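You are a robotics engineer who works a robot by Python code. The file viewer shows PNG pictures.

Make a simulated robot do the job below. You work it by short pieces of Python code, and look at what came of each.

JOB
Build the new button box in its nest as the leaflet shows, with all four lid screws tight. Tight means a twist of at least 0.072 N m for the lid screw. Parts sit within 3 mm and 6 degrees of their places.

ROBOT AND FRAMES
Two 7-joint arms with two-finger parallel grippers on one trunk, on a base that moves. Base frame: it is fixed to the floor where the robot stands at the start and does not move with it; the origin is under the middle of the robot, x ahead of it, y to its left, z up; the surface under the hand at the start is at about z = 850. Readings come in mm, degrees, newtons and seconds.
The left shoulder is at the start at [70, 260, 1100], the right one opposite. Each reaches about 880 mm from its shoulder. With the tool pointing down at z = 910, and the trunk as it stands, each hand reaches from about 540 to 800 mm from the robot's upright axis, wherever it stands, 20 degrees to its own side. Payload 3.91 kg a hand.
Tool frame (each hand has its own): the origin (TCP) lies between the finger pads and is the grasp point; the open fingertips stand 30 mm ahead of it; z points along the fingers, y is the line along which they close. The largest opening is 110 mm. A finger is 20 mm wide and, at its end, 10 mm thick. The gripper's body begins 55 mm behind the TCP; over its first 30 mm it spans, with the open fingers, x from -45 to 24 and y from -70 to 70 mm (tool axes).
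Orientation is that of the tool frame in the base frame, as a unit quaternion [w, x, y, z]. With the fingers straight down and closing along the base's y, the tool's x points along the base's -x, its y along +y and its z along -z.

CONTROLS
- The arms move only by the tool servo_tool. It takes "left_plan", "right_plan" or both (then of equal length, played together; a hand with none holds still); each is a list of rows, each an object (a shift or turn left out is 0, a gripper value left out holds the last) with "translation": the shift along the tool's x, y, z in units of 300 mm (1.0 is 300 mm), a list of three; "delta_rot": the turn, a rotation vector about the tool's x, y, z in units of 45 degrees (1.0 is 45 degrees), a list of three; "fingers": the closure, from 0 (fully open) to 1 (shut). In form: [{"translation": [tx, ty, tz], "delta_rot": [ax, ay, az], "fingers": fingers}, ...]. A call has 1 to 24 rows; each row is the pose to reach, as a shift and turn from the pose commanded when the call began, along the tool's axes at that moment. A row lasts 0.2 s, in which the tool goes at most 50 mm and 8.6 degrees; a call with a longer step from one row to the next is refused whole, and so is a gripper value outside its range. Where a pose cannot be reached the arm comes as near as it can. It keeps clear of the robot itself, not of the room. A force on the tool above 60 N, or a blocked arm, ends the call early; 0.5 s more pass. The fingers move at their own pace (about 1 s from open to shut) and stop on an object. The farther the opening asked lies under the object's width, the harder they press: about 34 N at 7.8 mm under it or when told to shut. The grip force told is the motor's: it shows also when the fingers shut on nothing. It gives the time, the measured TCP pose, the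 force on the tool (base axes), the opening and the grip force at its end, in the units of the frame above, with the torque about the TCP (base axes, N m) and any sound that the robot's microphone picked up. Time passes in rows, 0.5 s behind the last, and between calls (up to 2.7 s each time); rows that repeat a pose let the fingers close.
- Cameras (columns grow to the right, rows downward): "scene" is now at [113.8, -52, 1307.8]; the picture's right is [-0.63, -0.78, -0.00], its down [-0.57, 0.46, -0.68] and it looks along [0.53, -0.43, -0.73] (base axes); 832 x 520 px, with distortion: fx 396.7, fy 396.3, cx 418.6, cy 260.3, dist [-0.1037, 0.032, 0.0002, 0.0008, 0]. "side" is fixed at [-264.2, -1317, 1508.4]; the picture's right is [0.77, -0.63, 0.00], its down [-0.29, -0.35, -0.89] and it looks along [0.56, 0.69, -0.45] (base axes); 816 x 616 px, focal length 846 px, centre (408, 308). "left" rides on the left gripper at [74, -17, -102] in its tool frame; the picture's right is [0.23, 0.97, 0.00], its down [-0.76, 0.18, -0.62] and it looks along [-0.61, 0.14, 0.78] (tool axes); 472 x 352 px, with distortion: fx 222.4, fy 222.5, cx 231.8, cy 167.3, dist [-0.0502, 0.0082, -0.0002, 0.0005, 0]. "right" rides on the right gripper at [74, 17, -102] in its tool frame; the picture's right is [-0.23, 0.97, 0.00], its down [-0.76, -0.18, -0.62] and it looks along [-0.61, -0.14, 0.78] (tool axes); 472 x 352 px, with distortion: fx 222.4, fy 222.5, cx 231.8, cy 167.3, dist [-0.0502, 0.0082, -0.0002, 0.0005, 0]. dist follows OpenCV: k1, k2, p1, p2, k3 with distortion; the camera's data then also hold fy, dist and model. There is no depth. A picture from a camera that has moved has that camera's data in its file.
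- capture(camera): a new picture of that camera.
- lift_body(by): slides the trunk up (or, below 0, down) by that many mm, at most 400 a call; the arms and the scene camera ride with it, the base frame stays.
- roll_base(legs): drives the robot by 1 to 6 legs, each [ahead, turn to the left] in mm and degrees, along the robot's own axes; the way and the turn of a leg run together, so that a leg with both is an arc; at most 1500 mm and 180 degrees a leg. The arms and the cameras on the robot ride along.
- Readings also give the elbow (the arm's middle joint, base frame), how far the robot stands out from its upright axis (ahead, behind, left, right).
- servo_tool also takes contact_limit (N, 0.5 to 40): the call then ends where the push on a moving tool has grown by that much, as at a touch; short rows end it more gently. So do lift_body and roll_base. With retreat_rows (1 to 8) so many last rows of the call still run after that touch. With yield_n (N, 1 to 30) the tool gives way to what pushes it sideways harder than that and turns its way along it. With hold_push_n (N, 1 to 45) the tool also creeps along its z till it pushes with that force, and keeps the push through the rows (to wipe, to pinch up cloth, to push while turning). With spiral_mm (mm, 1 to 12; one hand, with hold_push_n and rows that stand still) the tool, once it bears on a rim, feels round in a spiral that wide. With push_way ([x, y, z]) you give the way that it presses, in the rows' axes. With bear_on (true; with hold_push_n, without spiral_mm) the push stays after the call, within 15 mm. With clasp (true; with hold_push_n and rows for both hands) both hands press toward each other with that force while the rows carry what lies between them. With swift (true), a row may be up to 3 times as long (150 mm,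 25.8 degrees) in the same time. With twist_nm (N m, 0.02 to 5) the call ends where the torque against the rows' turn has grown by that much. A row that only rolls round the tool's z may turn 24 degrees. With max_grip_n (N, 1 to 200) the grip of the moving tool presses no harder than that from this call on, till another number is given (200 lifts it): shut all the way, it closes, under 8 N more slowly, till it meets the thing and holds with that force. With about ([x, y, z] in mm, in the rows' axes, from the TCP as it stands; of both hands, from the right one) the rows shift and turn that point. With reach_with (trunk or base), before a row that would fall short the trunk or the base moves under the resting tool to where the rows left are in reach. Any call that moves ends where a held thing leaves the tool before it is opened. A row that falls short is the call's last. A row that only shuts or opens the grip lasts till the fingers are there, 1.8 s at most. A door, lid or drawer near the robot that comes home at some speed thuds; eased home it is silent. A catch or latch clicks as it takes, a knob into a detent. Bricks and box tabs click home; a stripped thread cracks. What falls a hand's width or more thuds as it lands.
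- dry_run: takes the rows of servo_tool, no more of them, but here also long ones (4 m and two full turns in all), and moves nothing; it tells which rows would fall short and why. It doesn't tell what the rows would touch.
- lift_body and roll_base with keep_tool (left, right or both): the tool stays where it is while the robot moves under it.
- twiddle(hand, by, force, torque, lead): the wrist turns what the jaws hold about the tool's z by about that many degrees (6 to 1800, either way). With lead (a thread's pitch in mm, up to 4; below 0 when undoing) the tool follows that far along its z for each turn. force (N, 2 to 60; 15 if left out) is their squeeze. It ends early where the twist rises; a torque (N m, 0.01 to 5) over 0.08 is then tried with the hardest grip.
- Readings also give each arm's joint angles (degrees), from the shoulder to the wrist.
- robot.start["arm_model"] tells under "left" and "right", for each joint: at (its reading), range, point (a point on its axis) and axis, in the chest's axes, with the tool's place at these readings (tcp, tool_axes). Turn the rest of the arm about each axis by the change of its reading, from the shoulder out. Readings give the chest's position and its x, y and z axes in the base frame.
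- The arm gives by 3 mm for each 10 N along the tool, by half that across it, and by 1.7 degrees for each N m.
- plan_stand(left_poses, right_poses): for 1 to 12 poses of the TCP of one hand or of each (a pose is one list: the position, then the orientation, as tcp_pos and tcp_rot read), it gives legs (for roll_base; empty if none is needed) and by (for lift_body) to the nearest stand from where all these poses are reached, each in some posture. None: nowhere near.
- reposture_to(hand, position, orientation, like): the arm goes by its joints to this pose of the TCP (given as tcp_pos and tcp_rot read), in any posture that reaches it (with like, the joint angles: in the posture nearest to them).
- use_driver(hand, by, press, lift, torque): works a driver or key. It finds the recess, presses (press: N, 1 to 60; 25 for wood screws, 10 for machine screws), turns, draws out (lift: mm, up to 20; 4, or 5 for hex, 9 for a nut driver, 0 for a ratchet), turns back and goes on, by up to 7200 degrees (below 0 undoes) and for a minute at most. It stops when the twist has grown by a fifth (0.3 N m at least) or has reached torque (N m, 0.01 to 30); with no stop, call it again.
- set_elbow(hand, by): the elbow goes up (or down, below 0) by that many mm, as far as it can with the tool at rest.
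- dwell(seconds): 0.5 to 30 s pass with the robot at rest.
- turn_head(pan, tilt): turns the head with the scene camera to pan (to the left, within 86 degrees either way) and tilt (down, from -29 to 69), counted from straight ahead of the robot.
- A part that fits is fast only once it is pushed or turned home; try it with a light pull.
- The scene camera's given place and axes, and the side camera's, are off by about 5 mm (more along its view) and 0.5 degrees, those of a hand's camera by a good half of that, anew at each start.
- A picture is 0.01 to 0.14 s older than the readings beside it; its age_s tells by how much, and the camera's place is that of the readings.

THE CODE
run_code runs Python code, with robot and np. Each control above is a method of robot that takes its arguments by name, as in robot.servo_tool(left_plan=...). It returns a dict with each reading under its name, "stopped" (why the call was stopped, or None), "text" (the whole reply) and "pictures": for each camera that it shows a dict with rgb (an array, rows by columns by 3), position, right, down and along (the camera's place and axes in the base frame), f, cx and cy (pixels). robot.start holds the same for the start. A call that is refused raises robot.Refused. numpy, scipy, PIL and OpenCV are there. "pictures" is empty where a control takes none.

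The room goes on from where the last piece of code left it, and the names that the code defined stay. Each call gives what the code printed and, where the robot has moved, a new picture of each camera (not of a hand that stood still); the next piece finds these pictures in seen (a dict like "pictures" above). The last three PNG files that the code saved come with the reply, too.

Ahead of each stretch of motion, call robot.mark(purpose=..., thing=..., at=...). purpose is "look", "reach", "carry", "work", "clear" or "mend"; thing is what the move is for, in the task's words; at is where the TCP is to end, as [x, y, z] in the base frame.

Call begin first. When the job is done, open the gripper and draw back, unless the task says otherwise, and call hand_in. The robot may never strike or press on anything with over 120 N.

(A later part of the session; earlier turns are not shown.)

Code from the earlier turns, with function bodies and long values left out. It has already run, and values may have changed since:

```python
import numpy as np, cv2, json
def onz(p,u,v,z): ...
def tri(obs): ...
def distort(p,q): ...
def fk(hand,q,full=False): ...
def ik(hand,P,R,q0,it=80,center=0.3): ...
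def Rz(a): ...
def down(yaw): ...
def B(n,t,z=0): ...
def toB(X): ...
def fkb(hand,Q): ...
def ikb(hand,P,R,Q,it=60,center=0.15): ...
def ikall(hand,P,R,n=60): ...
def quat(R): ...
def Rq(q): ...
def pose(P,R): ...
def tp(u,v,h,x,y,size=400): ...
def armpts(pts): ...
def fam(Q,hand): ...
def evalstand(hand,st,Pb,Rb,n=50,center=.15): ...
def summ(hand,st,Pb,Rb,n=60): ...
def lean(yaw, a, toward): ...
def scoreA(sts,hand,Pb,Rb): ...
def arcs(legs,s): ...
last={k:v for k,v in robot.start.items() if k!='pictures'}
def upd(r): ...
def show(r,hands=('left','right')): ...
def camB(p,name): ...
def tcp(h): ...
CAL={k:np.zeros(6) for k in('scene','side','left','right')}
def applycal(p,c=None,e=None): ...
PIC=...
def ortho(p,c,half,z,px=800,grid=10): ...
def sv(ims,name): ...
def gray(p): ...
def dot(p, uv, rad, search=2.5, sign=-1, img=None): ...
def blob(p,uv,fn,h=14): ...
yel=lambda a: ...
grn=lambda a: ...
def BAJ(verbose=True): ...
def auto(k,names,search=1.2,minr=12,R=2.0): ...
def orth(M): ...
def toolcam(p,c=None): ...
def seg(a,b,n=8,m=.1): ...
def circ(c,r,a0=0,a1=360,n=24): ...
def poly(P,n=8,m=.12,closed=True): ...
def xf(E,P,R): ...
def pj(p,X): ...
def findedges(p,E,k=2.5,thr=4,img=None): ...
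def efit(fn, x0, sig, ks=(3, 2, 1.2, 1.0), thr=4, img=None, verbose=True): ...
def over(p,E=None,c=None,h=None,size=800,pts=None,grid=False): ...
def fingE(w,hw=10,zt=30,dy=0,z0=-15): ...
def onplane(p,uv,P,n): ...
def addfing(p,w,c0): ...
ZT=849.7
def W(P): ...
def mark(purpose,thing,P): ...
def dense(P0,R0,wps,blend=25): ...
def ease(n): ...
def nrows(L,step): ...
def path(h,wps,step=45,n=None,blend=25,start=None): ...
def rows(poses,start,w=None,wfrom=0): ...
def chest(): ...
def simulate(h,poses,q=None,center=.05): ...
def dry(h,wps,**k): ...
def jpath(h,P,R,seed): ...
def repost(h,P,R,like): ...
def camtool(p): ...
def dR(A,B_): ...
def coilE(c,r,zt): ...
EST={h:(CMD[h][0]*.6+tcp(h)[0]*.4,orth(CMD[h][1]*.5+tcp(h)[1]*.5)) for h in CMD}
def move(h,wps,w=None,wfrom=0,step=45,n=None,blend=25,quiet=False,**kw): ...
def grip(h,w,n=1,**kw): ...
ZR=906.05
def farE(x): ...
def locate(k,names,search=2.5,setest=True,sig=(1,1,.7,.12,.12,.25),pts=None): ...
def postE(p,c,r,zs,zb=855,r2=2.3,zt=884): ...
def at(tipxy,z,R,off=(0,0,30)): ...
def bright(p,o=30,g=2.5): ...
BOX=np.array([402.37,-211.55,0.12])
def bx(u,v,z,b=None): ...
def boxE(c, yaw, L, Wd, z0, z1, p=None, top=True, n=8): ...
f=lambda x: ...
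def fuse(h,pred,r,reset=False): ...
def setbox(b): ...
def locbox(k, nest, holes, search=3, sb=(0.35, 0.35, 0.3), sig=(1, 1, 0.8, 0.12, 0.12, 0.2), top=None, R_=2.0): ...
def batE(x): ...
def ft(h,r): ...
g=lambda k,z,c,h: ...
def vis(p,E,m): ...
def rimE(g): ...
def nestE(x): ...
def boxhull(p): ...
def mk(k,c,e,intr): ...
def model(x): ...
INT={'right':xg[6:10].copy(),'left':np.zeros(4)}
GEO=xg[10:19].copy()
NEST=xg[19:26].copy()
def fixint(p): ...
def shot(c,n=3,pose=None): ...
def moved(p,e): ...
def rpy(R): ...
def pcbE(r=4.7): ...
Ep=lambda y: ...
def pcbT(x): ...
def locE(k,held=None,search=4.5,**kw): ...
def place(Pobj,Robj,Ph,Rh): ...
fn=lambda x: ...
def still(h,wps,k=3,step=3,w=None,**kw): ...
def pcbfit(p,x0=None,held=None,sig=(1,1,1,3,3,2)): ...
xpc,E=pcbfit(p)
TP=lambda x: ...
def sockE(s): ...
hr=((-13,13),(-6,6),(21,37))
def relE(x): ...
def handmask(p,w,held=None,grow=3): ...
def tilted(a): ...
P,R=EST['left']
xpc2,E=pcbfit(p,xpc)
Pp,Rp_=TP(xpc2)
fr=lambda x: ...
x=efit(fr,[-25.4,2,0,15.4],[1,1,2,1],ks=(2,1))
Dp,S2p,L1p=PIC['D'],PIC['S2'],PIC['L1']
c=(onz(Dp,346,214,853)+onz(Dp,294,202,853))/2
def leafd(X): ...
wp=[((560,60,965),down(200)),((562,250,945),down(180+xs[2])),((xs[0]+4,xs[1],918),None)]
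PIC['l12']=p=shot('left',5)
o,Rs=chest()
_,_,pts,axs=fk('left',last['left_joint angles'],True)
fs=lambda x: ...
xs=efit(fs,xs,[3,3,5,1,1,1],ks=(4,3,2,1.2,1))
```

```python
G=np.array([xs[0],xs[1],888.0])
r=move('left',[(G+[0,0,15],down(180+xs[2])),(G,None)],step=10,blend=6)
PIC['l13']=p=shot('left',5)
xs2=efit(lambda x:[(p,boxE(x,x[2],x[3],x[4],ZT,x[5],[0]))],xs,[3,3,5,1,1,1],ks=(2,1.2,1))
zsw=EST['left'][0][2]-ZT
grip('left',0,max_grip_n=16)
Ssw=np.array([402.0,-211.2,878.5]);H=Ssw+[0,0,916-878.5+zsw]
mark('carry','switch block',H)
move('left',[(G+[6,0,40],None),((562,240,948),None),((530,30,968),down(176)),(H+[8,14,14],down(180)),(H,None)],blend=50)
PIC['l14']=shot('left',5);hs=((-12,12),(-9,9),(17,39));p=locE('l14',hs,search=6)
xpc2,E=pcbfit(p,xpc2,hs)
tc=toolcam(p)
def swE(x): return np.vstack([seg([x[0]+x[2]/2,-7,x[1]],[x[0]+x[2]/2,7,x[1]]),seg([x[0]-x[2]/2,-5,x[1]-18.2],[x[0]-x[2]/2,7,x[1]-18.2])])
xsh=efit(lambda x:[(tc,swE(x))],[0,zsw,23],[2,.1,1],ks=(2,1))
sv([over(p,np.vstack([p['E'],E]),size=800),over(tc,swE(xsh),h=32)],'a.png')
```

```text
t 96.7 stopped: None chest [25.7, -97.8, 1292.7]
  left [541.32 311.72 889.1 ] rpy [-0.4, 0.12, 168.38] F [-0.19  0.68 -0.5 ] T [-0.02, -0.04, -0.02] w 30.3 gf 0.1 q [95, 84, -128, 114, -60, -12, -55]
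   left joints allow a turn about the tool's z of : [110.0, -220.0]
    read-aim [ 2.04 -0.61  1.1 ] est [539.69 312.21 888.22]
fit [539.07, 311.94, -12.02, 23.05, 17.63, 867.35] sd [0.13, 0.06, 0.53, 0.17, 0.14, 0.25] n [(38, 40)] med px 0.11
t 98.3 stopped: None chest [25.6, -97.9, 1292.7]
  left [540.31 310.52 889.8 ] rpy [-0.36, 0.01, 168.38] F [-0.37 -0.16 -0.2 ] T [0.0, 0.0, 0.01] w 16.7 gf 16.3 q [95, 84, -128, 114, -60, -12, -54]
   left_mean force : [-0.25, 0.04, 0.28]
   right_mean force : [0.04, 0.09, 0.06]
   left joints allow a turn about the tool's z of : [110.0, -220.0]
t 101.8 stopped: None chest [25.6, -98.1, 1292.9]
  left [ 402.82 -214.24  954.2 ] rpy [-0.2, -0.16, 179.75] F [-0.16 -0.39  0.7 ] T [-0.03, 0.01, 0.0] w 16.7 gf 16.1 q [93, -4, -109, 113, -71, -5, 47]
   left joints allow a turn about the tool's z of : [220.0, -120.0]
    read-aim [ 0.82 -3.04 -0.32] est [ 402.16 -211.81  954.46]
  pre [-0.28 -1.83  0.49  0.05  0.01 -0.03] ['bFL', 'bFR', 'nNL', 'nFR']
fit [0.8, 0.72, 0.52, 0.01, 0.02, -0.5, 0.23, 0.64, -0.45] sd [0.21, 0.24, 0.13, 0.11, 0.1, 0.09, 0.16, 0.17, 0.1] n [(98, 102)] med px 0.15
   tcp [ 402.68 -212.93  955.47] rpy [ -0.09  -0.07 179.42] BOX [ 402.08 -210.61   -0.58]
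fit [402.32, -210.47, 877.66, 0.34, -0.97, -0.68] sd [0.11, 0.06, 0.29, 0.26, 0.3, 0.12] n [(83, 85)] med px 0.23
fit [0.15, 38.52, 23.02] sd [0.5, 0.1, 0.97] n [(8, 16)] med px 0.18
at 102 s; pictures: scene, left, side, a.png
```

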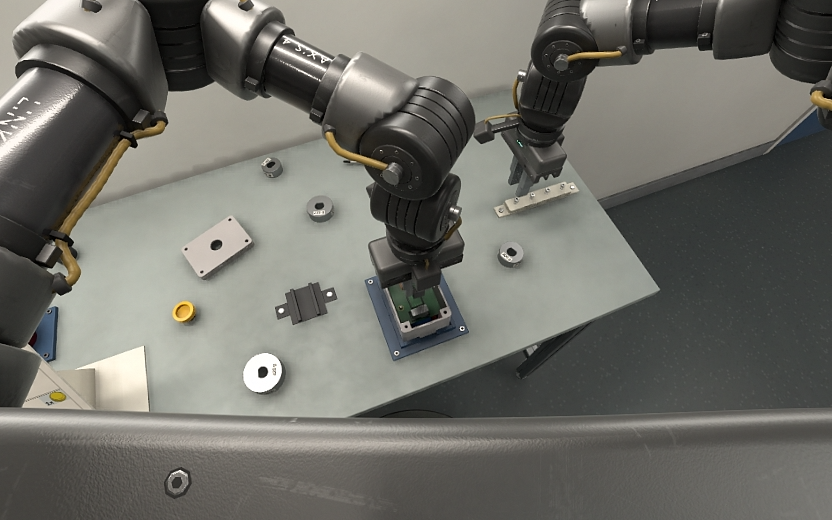

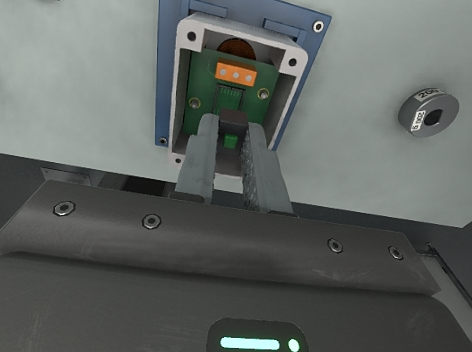

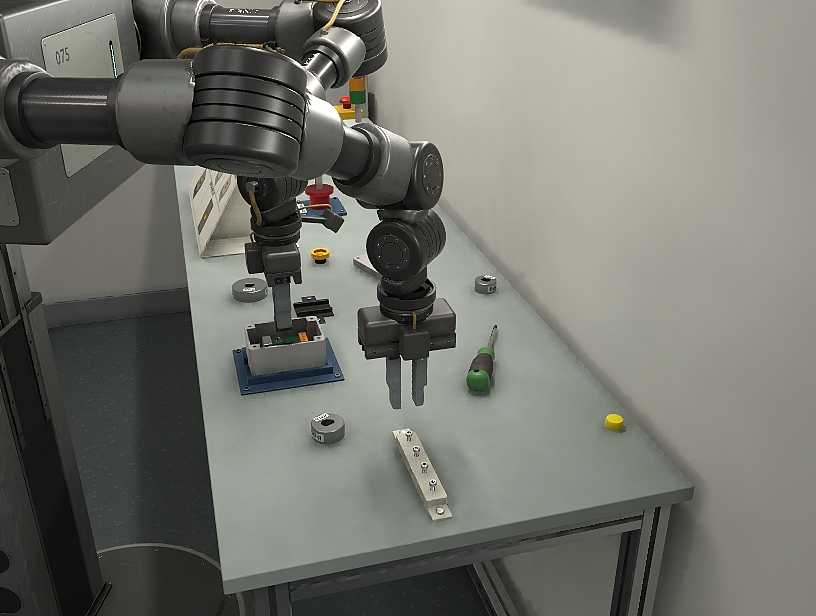

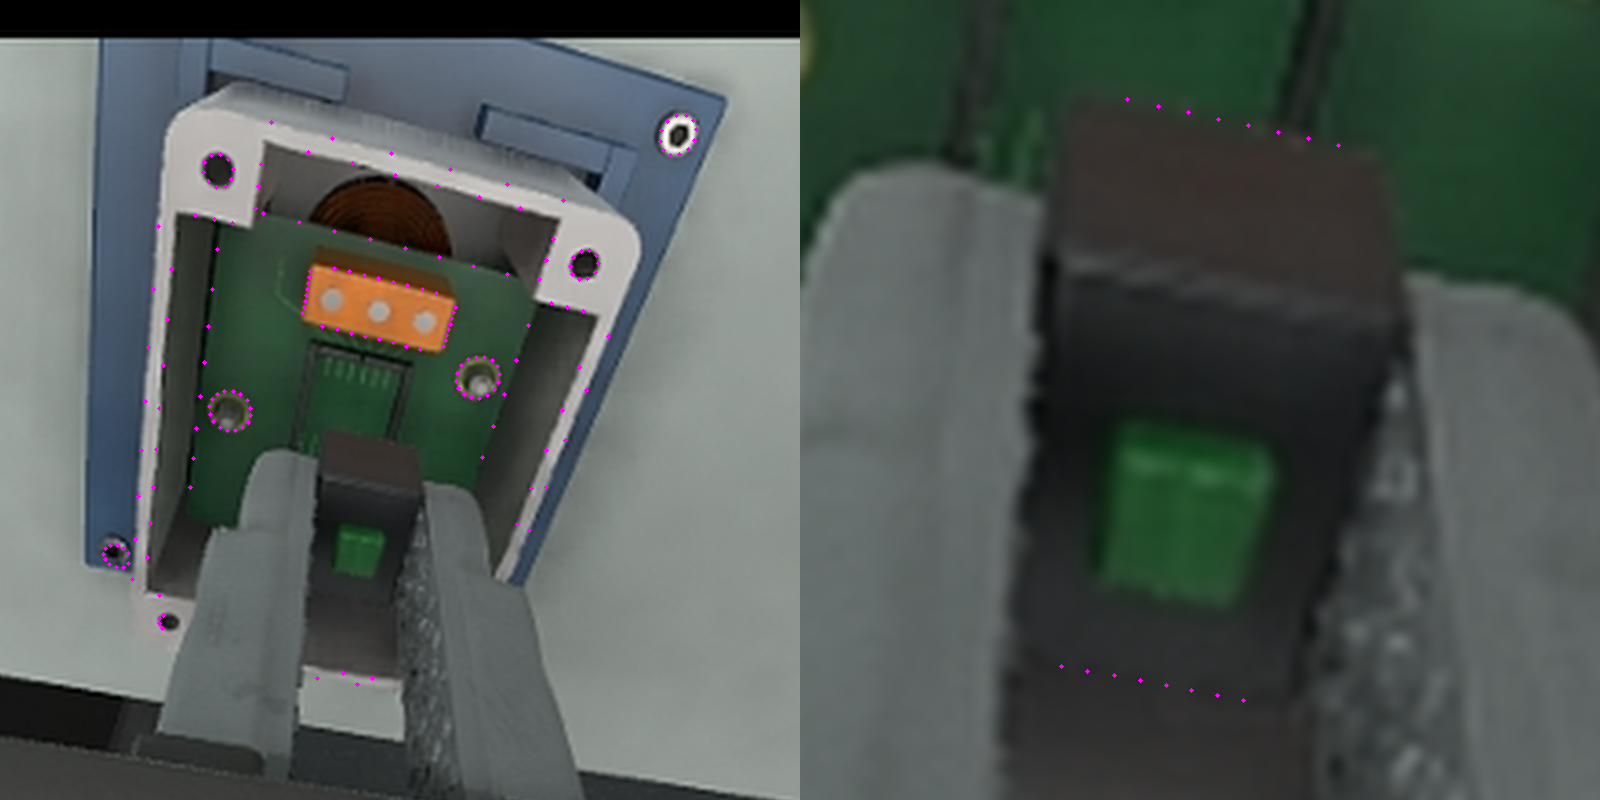

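```python
def plateE(x): return boxE(NEST[:2],NEST[2],x[0]*2,x[1]*2,0,x[2],n=8)
ks=['r4','r7','r9','r17','r18','r22'];xpl=np.array([73,63,852.8])
VP={k:vis(PIC[k],plateE(xpl),handmask(PIC[k],PIC[k]['w'])|boxhull(PIC[k])) for k in ks}
xpl=efit(lambda x:[(PIC[k],plateE(x)[VP[k]]) for k in ks],xpl,[2,2,1],ks=(2,1))
_nestE=nestE
nestE=lambda x:np.vstack([_nestE(x),plateE(xpl)])
setbox([401.8,-211.3,-0.08]);PIC['l14']=moved(PIC['l14'],np.array([-.3,-.65,0,0,0,.48]))
useL={'l5':hr,'l6':hr,'l8':hr,'l9':hr,'l11':None,'l14':hs};KL=list(useL);VM={}
def modelL(x):
    out=[]
    for i,k in enumerate(KL):
        p=mk(k,x[:6],x[15+6*i:21+6*i],x[6:10]);b=x[12:15]
        E1=xf(rimE(GEO),np.array([b[0],b[1],ZR]),Rz(b[2]));E2=nestE(NEST)
        if k not in VM: m=handmask(p,p['w'],useL[k]);VM[k]=np.r_[vis(p,E1,m),vis(p,E2,m|boxhull(p))]
        out.append((p,np.vstack([E1,E2])[VM[k]]))
    for k in('l1','l2'): out.append((toolcam(mk(k,x[:6],np.zeros(6),x[6:10]),x[:6]),fingE(109.9,x[10],30,x[11])))
    return out
xl=efit(modelL,np.r_[CAL['left'],np.zeros(4),9.57,.08,BOX,np.zeros(36)],np.r_[[3,3,3,.4,.4,.4],[1.5,1.5,1.5,.01],.1,.1,.3,.3,.2,np.tile([1,1,1,.15,.15,.2],6)],ks=(1.5,1))
print('cal',xl[:6],CAL['left'],xl[6:10],xl[10:15])
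CAL['left']=xl[:6].copy();INT['left']=xl[6:10].copy();setbox(xl[12:15])
for (p,E),k in zip(modelL(xl),KL):
    PIC[k]=p;u,nn,ok=findedges(p,E,1.0);rr=((pj(p,E[:,:3])-u)*nn).sum(1)[ok];print(k,p['tcp'][0],rpy(p['tcp'][1]),rr.std().round(2))
p=PIC['l14'];EST['left']=p['tcp'];xpc2,E=pcbfit(PIC['l11'],xpc);xpc2,E=pcbfit(p,xpc2,hs)
t13=toolcam(fixint(PIC['l13']));xsh=efit(lambda x:[(t13,swE(x)),(toolcam(p),swE(x))],[0,zsw,23],[2,.1,1],ks=(2,1))
```

```text
fit [74.15, 64.08, 854.65] sd [0.05, 0.05, 0.22] n [(20, 20), (17, 17), (7, 10), (14, 17), (14, 17), (10, 10)] med px 0.21
fit [0.57, -0.14, 7.29, 0.23, 0.25, 0.22, -0.08, 0.41, -1.62, 0.0, 9.65, 0.05, 401.79, -211.19, -0.11, -0.04, -0.08, -0.34, -0.0, -0.09, 0.01, -0.07, -0.15, -0.17, 0.04, -0.05, -0.04, 0.15, -0.09, 0.02, 0.03, 0.09, -0.04, 0.09, -0.02, -0.08, -0.02, 0.02, -0.04, 0.0, -0.01, -0.19, -0.02, 0.0, -0.02, 0.13, 0.09, 0.02, -0.09, 0.26, 0.01] sd [0.17, 0.2, 0.35, 0.12, 0.1, 0.04, 0.41, 0.34, 0.5, 0.0, 0.04, 0.09, 0.06, 0.05, 0.03, 0.13, 0.16, 0.24, 0.08, 0.08, 0.06, 0.1, 0.14, 0.23, 0.08, 0.08, 0.06, 0.09, 0.13, 0.23, 0.08, 0.07, 0.06, 0.09, 0.13, 0.23, 0.07, 0.07, 0.06, 0.14, 0.17, 0.23, 0.09, 0.08, 0.07, 0.18, 0.13, 0.24, 0.09, 0.12, 0.07] n [(135, 140), (135, 139), (136, 139), (136, 138), (136, 139), (111, 120), (64, 70), (70, 70)] med px 0.14
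cal [ 0.57 -0.14  7.29  0.23  0.25  0.22] [ 0.52  0.27  7.27 -0.02  0.18  0.24] [-0.08  0.41 -1.62  0.  ] [   9.65    0.05  401.79 -211.19   -0.11]
l5 [ 375.38 -207.93  951.19] [  0.16  -0.29 -89.6 ] 0.21
l6 [ 376.74 -209.5   924.33] [  0.19   0.11 -90.15] 0.24
l8 [ 375.52 -208.57  920.29] [ -0.22   0.21 -90.07] 0.23
l9 [ 375.82 -208.65  915.62] [ -0.22   0.26 -90.06] 0.22
l11 [ 392.69 -210.98  959.44] [  0.01  -0.41 -98.  ] 0.22
l14 [ 402.51 -213.49  955.48] [ -0.    -0.32 179.92] 0.29
fit [401.99, -211.18, 878.46, 0.41, 0.81, -0.38] sd [0.08, 0.15, 0.28, 0.4, 0.45, 0.2] n [(56, 63)] med px 0.14
fit [401.83, -211.08, 877.94, 0.25, -0.54, -0.15] sd [0.11, 0.06, 0.29, 0.26, 0.3, 0.12] n [(83, 85)] med px 0.25
fit [-0.22, 38.52, 23.06] sd [0.09, 0.1, 0.15] n [(16, 16), (8, 16)] med px 0.37
at 102 s; pictures: none, as the robot has not moved
```

```python
Ssw=np.array([401.95,-211.15,878.5]);Rs_=down(179.8);offs=np.array([-0.2,0,38.7])
mark('carry','switch block',at(Ssw,878.5,Rs_,offs))
move('left',[(at(Ssw,905,Rs_,offs),Rs_),(at(Ssw,885.2,Rs_,offs),None)],step=9)
PIC['l15']=shot('left',5);p=locE('l15',hs)
P,R=EST['left'];print('switch bottom',P+R@offs,Ssw)
xpc2,E=pcbfit(p,xpc2,hs)
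Es=boxE(Ssw,0,26.9,20.4,0,882.2)
sv([ortho(bright(p,5,2.5),(408,-211.2),16,882.2,800,2),over(p,np.vstack([E,Es]),h=70)],'a.png')
```

```text
t 103.2 stopped: None chest [25.4, -98.2, 1292.9]
  left [ 403.98 -208.62  924.4 ] rpy [0.18, 0.27, 179.75] F [ 0.12 -0.28  0.  ] T [-0.01, 0.0, -0.02] w 16.7 gf 16.0 q [89, -4, -112, 111, -70, -9, 45]
   left joints allow a turn about the tool's z of : [220.0, -130.0]
    read-aim [1.83 2.53 0.5 ] est [ 402.52 -210.64  924.  ]
  pre [ 0.81  1.28  0.66 -0.04 -0.21  0.14] ['bFL', 'bFR', 'nNL', 'nFR']
fit [0.4, -0.12, 0.8, 0.04, 0.23, -0.01, -0.08, -0.12, 0.01] sd [0.2, 0.17, 0.1, 0.11, 0.13, 0.06, 0.18, 0.13, 0.08] n [(104, 105)] med px 0.2
   tcp [ 403.72 -209.49  925.46] rpy [  0.03   0.03 179.92] BOX [ 401.71 -211.31   -0.11]
switch bottom [ 403.54 -209.51  886.76] [ 401.95 -211.15  878.5 ]
fit [401.69, -211.08, 878.42, 0.21, -0.24, -0.21] sd [0.1, 0.05, 0.21, 0.19, 0.24, 0.1] n [(74, 82)] med px 0.19
at 103 s; pictures: scene, left, side, a.png
```

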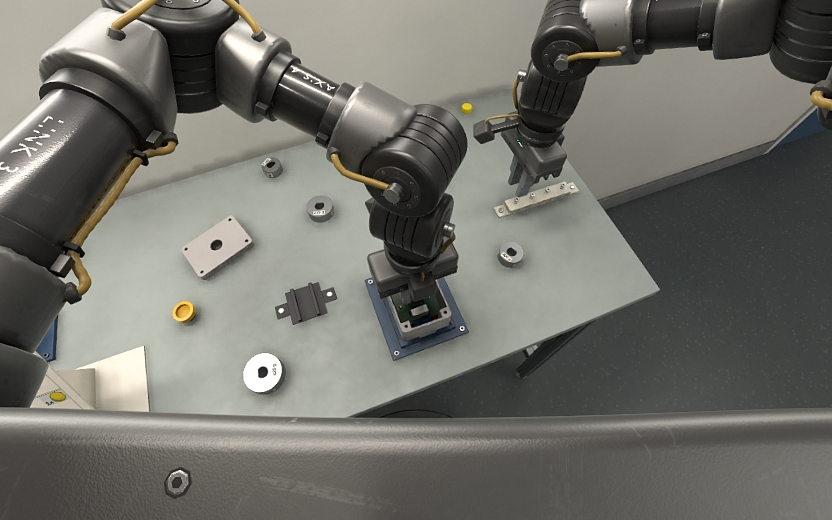

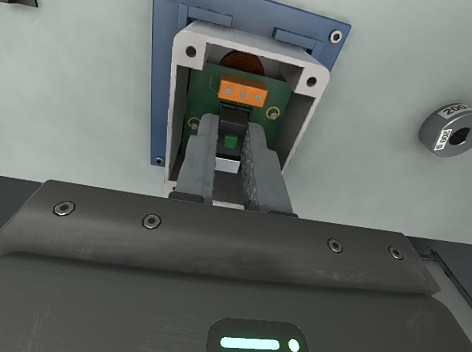

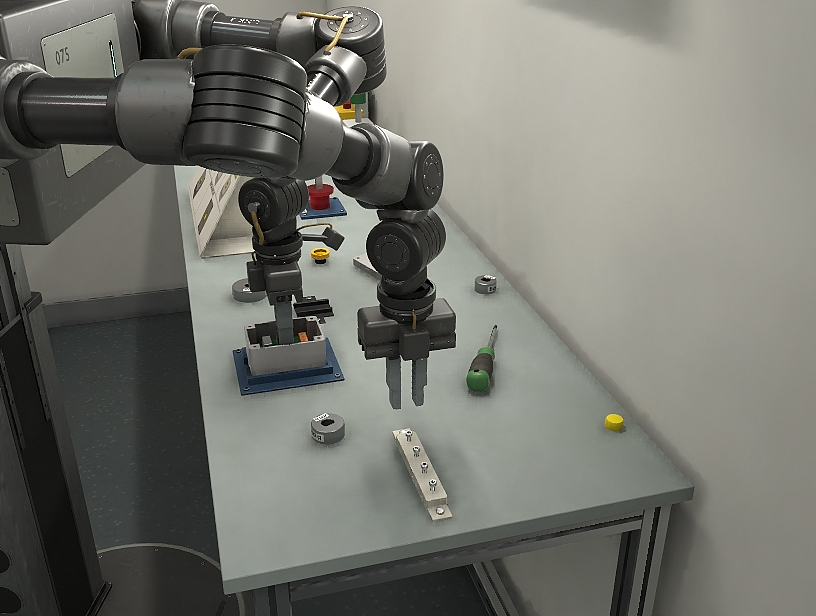

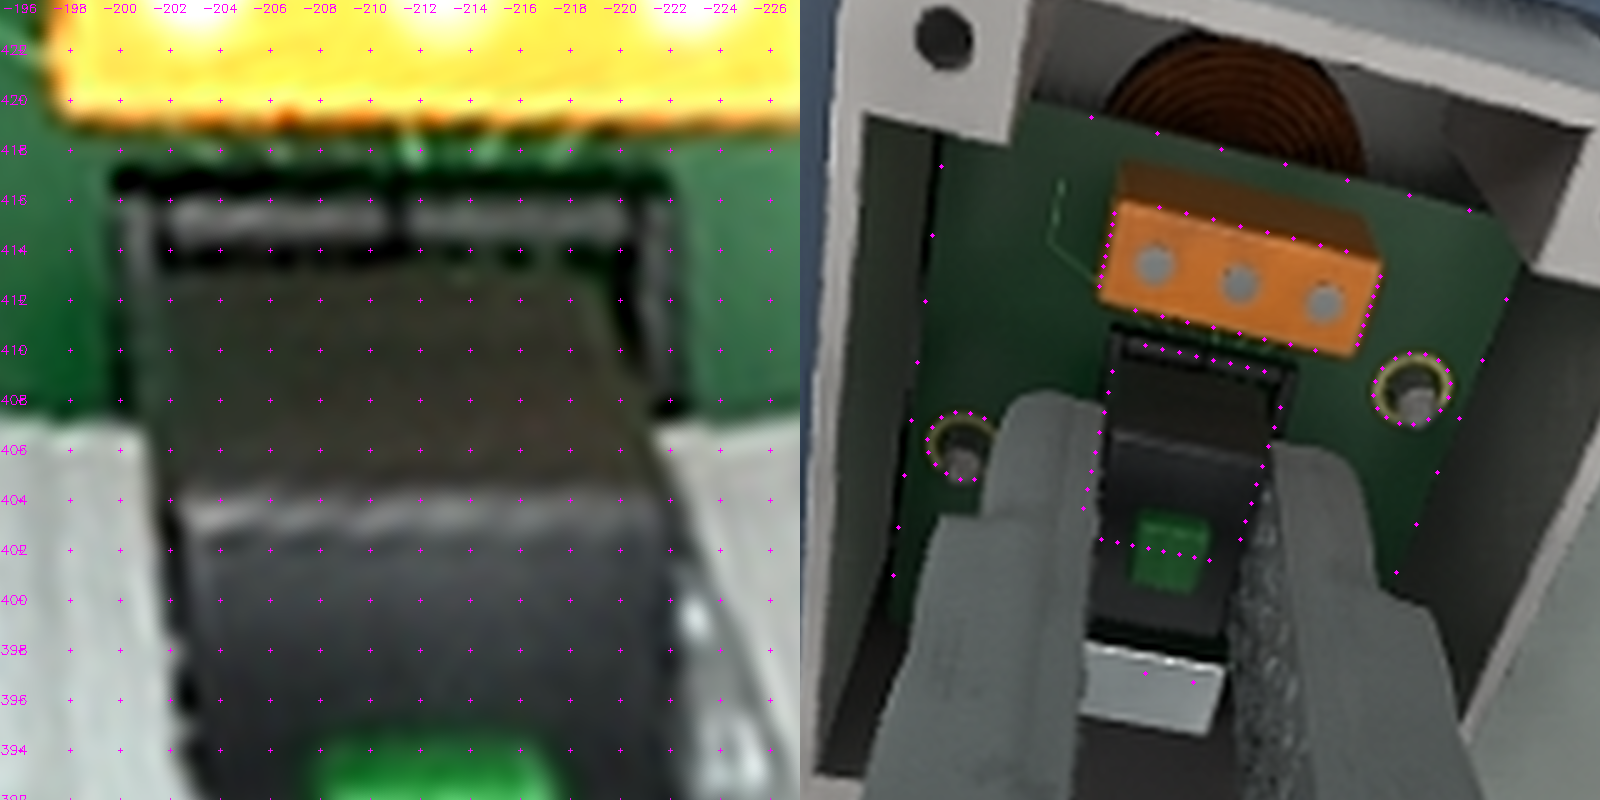

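```python
Ssw=np.array([401.8,-211.1,878.5])
move('left',[(at(Ssw,885.6,Rs_,offs),None),(at(Ssw,883.8,Rs_,offs),None)],step=1.8,blend=.5)
PIC['l16']=shot('left',5);p=locE('l16',hs)
P,R=EST['left'];e=Ssw-(P+R@offs);print('switch bottom',P+R@offs,e)
if np.abs(e[:2]).max()<1.0:
    r=move('left',[(P+[e[0]*.8,e[1]*.8,-0.4],None),(P+[e[0]*.8,e[1]*.8,e[2]+0.4],None)],step=1.5,blend=.2,contact_limit=2.5)
    PIC['l17']=shot('left',5);p=locE('l17',hs)
    P,R=EST['left'];print('switch bottom',P+R@offs)
xpc3,E=pcbfit(p,xpc2,hs)
sv([ortho(bright(p,5,2.5),(408,-211.2),16,882.2,800,2),over(p,np.vstack([E,Es]),h=70)],'a.png')
```

```text
t 104.1 stopped: None chest [25.3, -98.5, 1285.7]
  left [ 401.95 -211.24  921.8 ] rpy [0.18, 0.27, 179.75] F [-0.57  0.3   0.  ] T [-0.01, -0.01, 0.0] w 16.7 gf 16.5 q [90, -5, -113, 112, -69, -8, 46]
   left joints allow a turn about the tool's z of : [220.0, -130.0]
    read-aim [-0.05 -0.14 -0.7 ] est [ 401.99 -211.13  922.36]
  pre [-0.5   0.47 -0.62 -0.   -0.15  0.08] ['bFL', 'bFR', 'nNL', 'nFR']
fit [0.47, 0.01, 0.6, 0.02, 0.23, 0.02, -0.04, 0.03, 0.1] sd [0.19, 0.15, 0.09, 0.1, 0.12, 0.06, 0.17, 0.12, 0.08] n [(103, 103)] med px 0.16
   tcp [ 401.96 -210.64  922.34] rpy [  0.05   0.   179.98] BOX [ 401.67 -211.28   -0.01]
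switch bottom [ 401.76 -210.68  883.64] [ 0.04 -0.42 -5.14]
t 105.2 stopped: stopped in row 2 (left hand): the force on the tool changed by as much as was asked; the commanded pose now lies on the row's line, as far along as the tool got chest [25.2, -98.6, 1285.7]
  left [ 401.71 -212.43  921.4 ] rpy [0.18, 0.27, 179.75] F [-0.71 -0.63  0.4 ] T [0.03, 0.0, 0.0] w 16.7 gf 16.3 q [90, -5, -113, 111, -69, -8, 45]
   left joints allow a turn about the tool's z of : [220.0, -130.0]
   stopped in row 2 (left hand) : the force on the tool changed by as much as was asked; the commanded pose now lies on the row's line, as far along as the tool got
    read-aim [-0.28 -1.45  3.8 ] est [ 401.71 -212.43  921.4 ]
  pre [-0.01  1.46 -0.08  0.05 -0.08  0.24] ['bFL', 'bFR', 'nNL', 'nFR']
fit [0.38, -0.0, 0.4, 0.04, 0.35, 0.04, -0.11, 0.0, 0.03] sd [0.2, 0.16, 0.1, 0.11, 0.13, 0.06, 0.18, 0.13, 0.08] n [(103, 103)] med px 0.18
   tcp [ 402.08 -210.97  921.72] rpy [   0.08   -0.   -179.97] BOX [ 401.56 -211.28    0.02]
switch bottom [ 401.88 -211.03  883.02]
fit [400.93, -211.1, 878.59, 0.26, -0.41, 0.06] sd [0.1, 0.06, 0.2, 0.17, 0.22, 0.1] n [(78, 87)] med px 0.16
at 105 s; pictures: scene, left, side, a.png
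```

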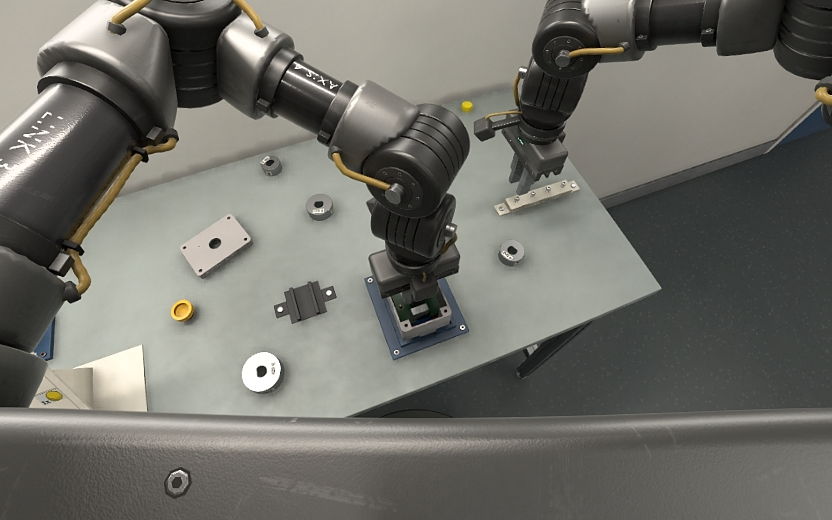

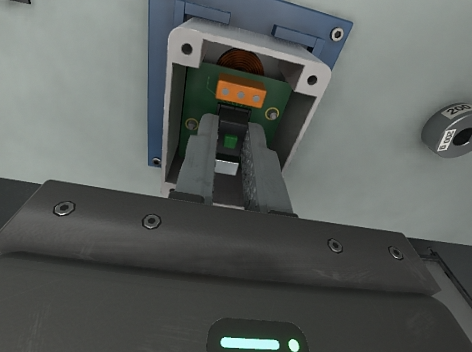

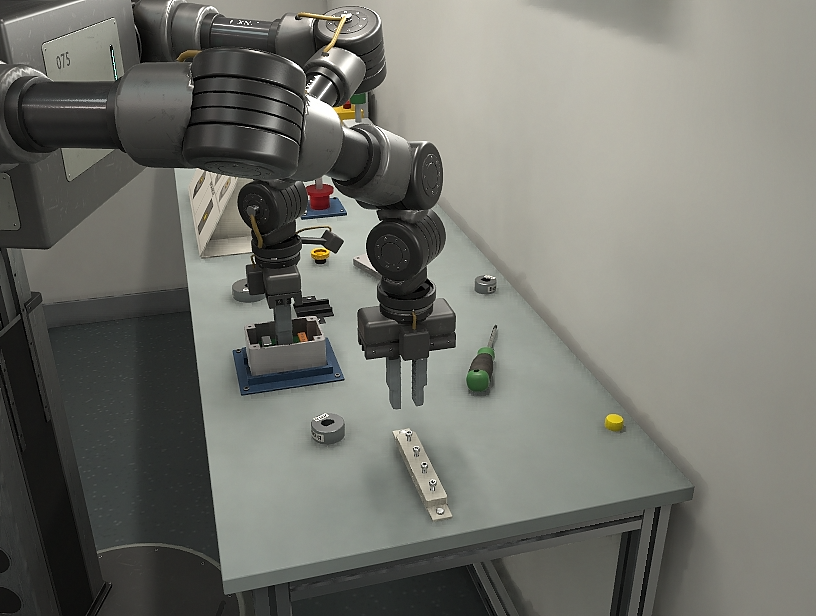

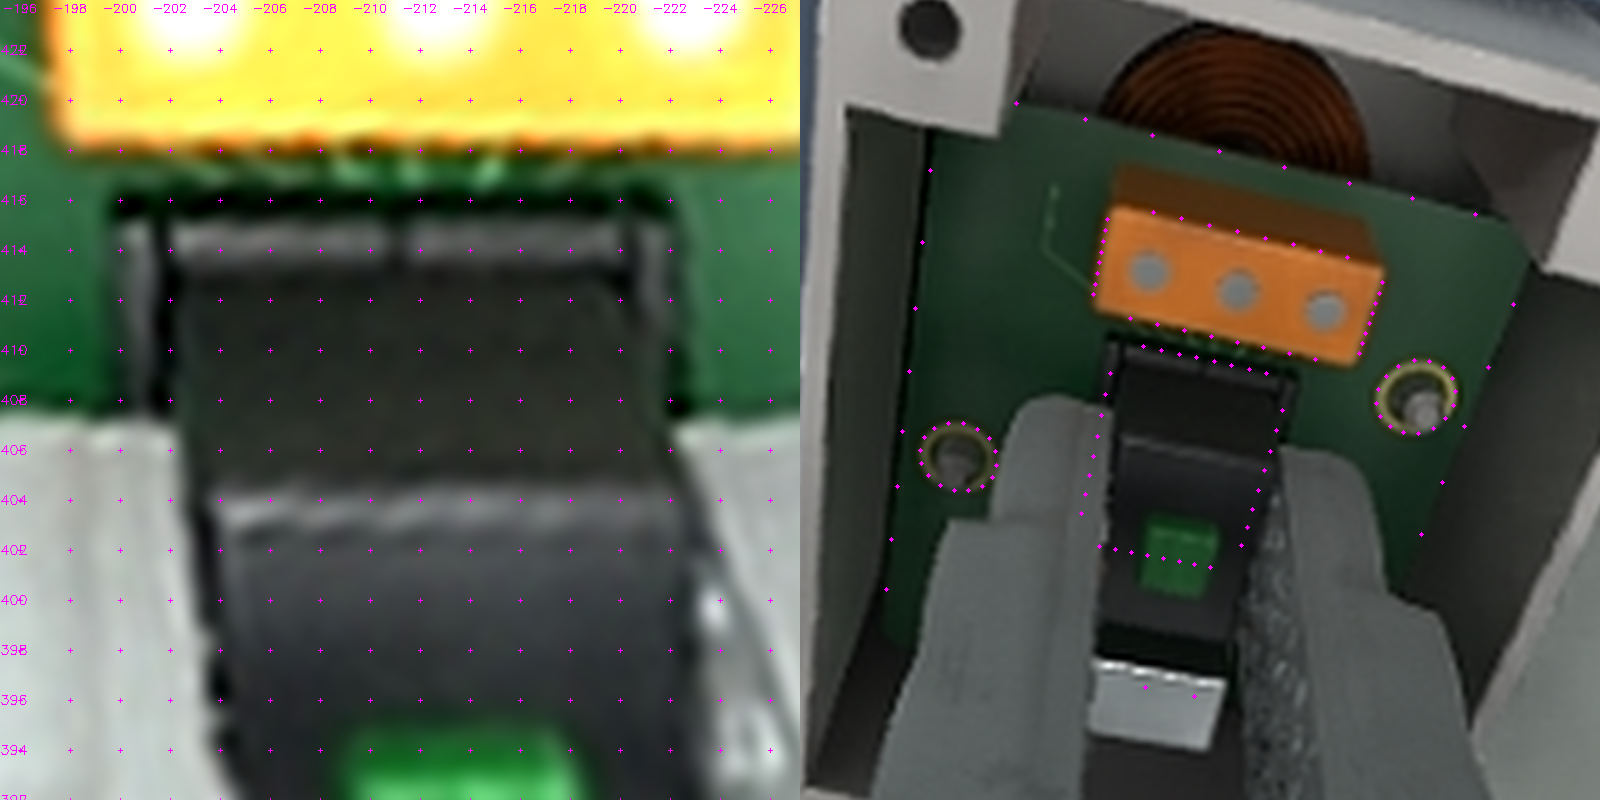

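```python
P,R=EST['left']
r=move('left',[(P+[0,0,1.2],None),(P+[-1.0,0,1.2],None),(P+[-1.0,0,-4.2],None)],step=1.3,blend=.3,contact_limit=2.5)
PIC['l18']=shot('left',5);p=locE('l18',hs)
P,R=EST['left'];print('switch bottom',P+R@offs)
xpc3,E=pcbfit(p,xpc3,hs)
sv([ortho(bright(p,5,2.5),(408,-211.2),16,882.2,800,2),over(p,np.vstack([E]),h=70)],'a.png')
```

```text
t 106.6 stopped: stopped in row 5 (left hand): the force on the tool changed by as much as was asked; the commanded pose now lies on the row's line, as far along as the tool got chest [25.7, -98.8, 1285.7]
  left [ 400.95 -211.45  921.5 ] rpy [0.18, 0.27, 179.75] F [ 1.55 -0.31 -0.9 ] T [-0.05, -0.1, 0.02] w 16.7 gf 15.8 q [90, -5, -113, 112, -69, -8, 46]
   left joints allow a turn about the tool's z of : [220.0, -130.0]
   stopped in row 5 (left hand) : the force on the tool changed by as much as was asked; the commanded pose now lies on the row's line, as far along as the tool got
    read-aim [-0.12 -0.48  3.98] est [ 400.95 -211.45  921.5 ]
  pre [-0.05 -0.02  0.04  0.02 -0.14  0.26] ['bFL', 'bFR', 'nNL', 'nFR']
fit [0.57, 0.16, 0.6, 0.07, 0.18, 0.04, -0.05, 0.11, 0.15] sd [0.19, 0.17, 0.1, 0.12, 0.13, 0.06, 0.17, 0.14, 0.08] n [(103, 104)] med px 0.18
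   tcp [ 401.47 -211.32  922.14] rpy [   0.08    0.23 -179.95] BOX [ 401.52 -211.17    0.17]
switch bottom [ 401.43 -211.37  883.44]
fit [400.79, -211.3, 878.53, 0.84, -1.89, 0.18] sd [0.1, 0.05, 0.19, 0.18, 0.2, 0.1] n [(81, 87)] med px 0.15
at 107 s; pictures: scene, side, a.png
```

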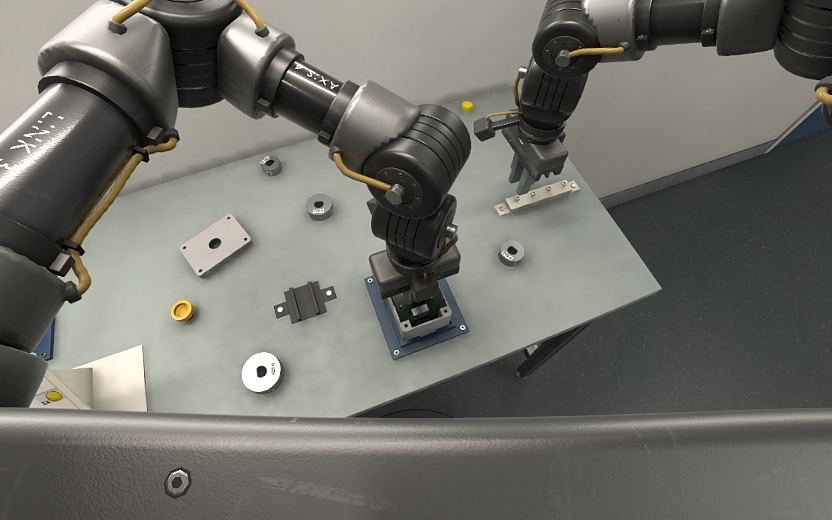

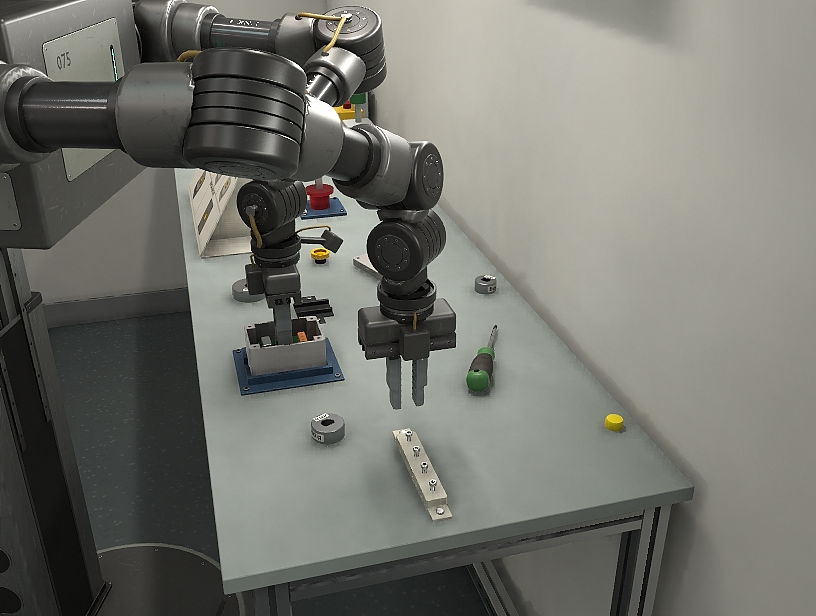

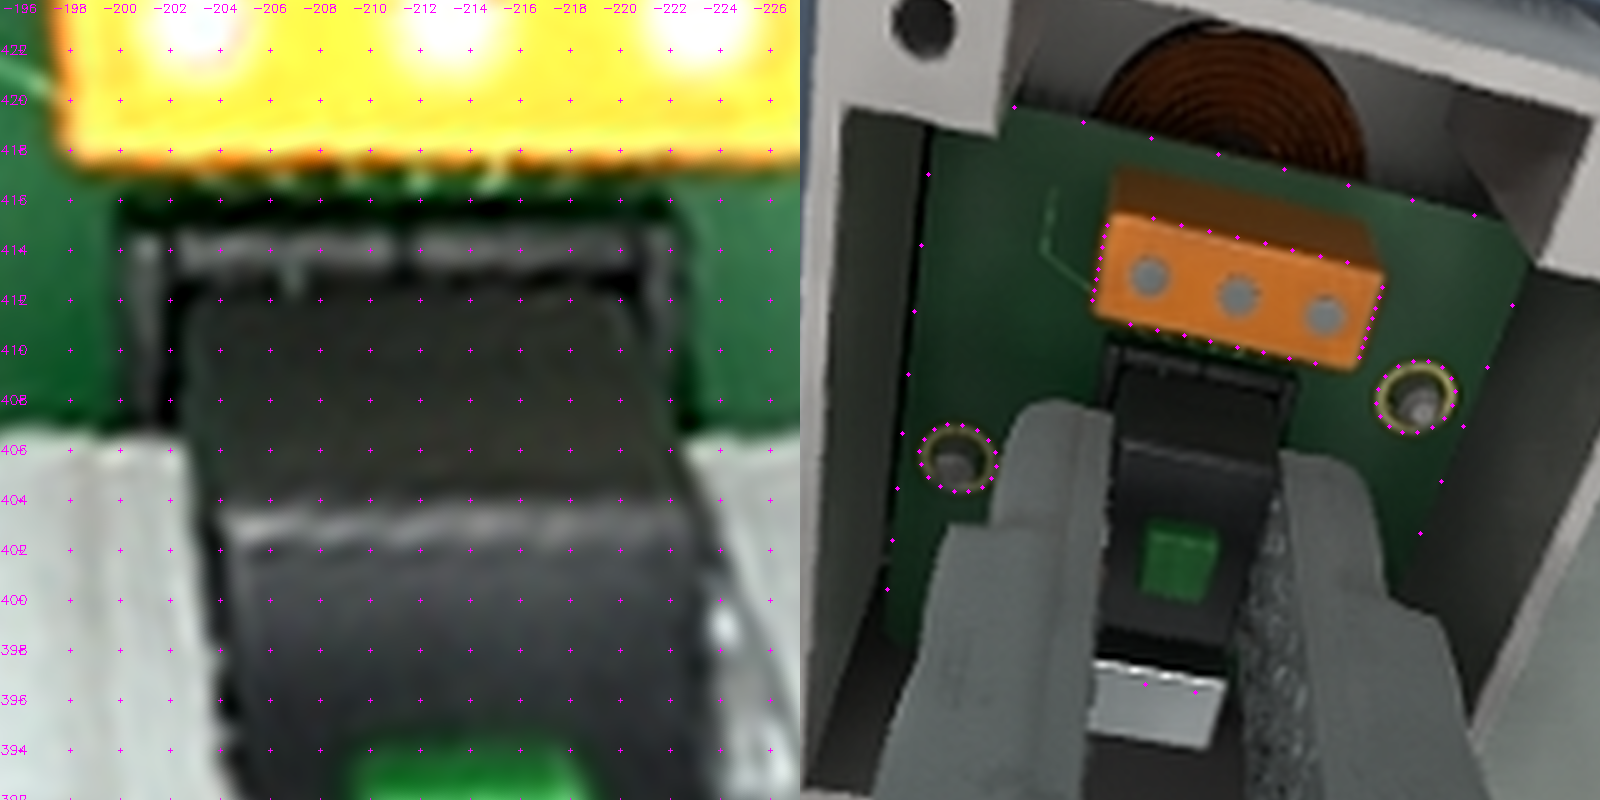

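```python
P,R=EST['left'];EST['left']=(P+[-0.38,0,0],R)
r=move('left',[(P+[0.45,0.1,-0.3],None),(P+[0.45,0.1,-4.2],None)],step=1.0,blend=.2,contact_limit=5);ft('left',r)
PIC['l19']=shot('left',5);p=locE('l19',hs)
P,R=EST['left'];print('switch bottom',P+R@offs)
xpc3,E=pcbfit(p,xpc3,hs)
sv([ortho(bright(p,5,2.5),(408,-211.2),16,882.2,800,2),over(p,np.vstack([E]),h=70)],'a.png')
sv([over(bright(PIC[k],5,2.5),None,(232,132),32,420) for k in('l14','l17','l18','l19')],'b.png')
```

```text
t 108.3 stopped: stopped in row 6 (left hand): the force on the tool changed by as much as was asked; the commanded pose now lies on the row's line, as far along as the tool got chest [25.4, -98.5, 1285.7]
  left [ 401.36 -211.39  920.6 ] rpy [0.04, 0.36, 179.75] F [ 1.52  0.77 -1.3 ] T [0.04, -0.09, 0.0] w 16.7 gf 15.8 q [90, -5, -113, 111, -69, -8, 45]
   left joints allow a turn about the tool's z of : [220.0, -130.0]
   heard : snap
   stopped in row 6 (left hand) : the force on the tool changed by as much as was asked; the commanded pose now lies on the row's line, as far along as the tool got
    read-aim [-0.56 -0.17  2.66] est [ 401.36 -211.39  920.6 ]
   F [ 1.52  0.77 -1.3 ] T(Nmm) [ 72.45 -66.71   0.  ] contact at (n,t) from TCP ~ [-51.32 -55.73]
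  pre [ 0.34  0.23 -0.44  0.03 -0.08  0.32] ['bFL', 'bFR', 'nNL', 'nFR']
fit [0.43, -0.03, 0.55, 0.04, 0.35, -0.03, -0.04, -0.03, -0.02] sd [0.19, 0.15, 0.09, 0.1, 0.13, 0.06, 0.17, 0.12, 0.08] n [(104, 104)] med px 0.14
   tcp [ 402.14 -211.19  920.71] rpy [  -0.03    0.09 -179.96] BOX [ 401.48 -211.19    0.15]
switch bottom [ 402.   -211.17  882.01]
fit [400.83, -211.36, 878.59, 0.08, -0.67, 0.2] sd [0.1, 0.05, 0.19, 0.18, 0.22, 0.1] n [(80, 85)] med px 0.15
at 108 s; pictures: scene, side, a.png, b.png
```

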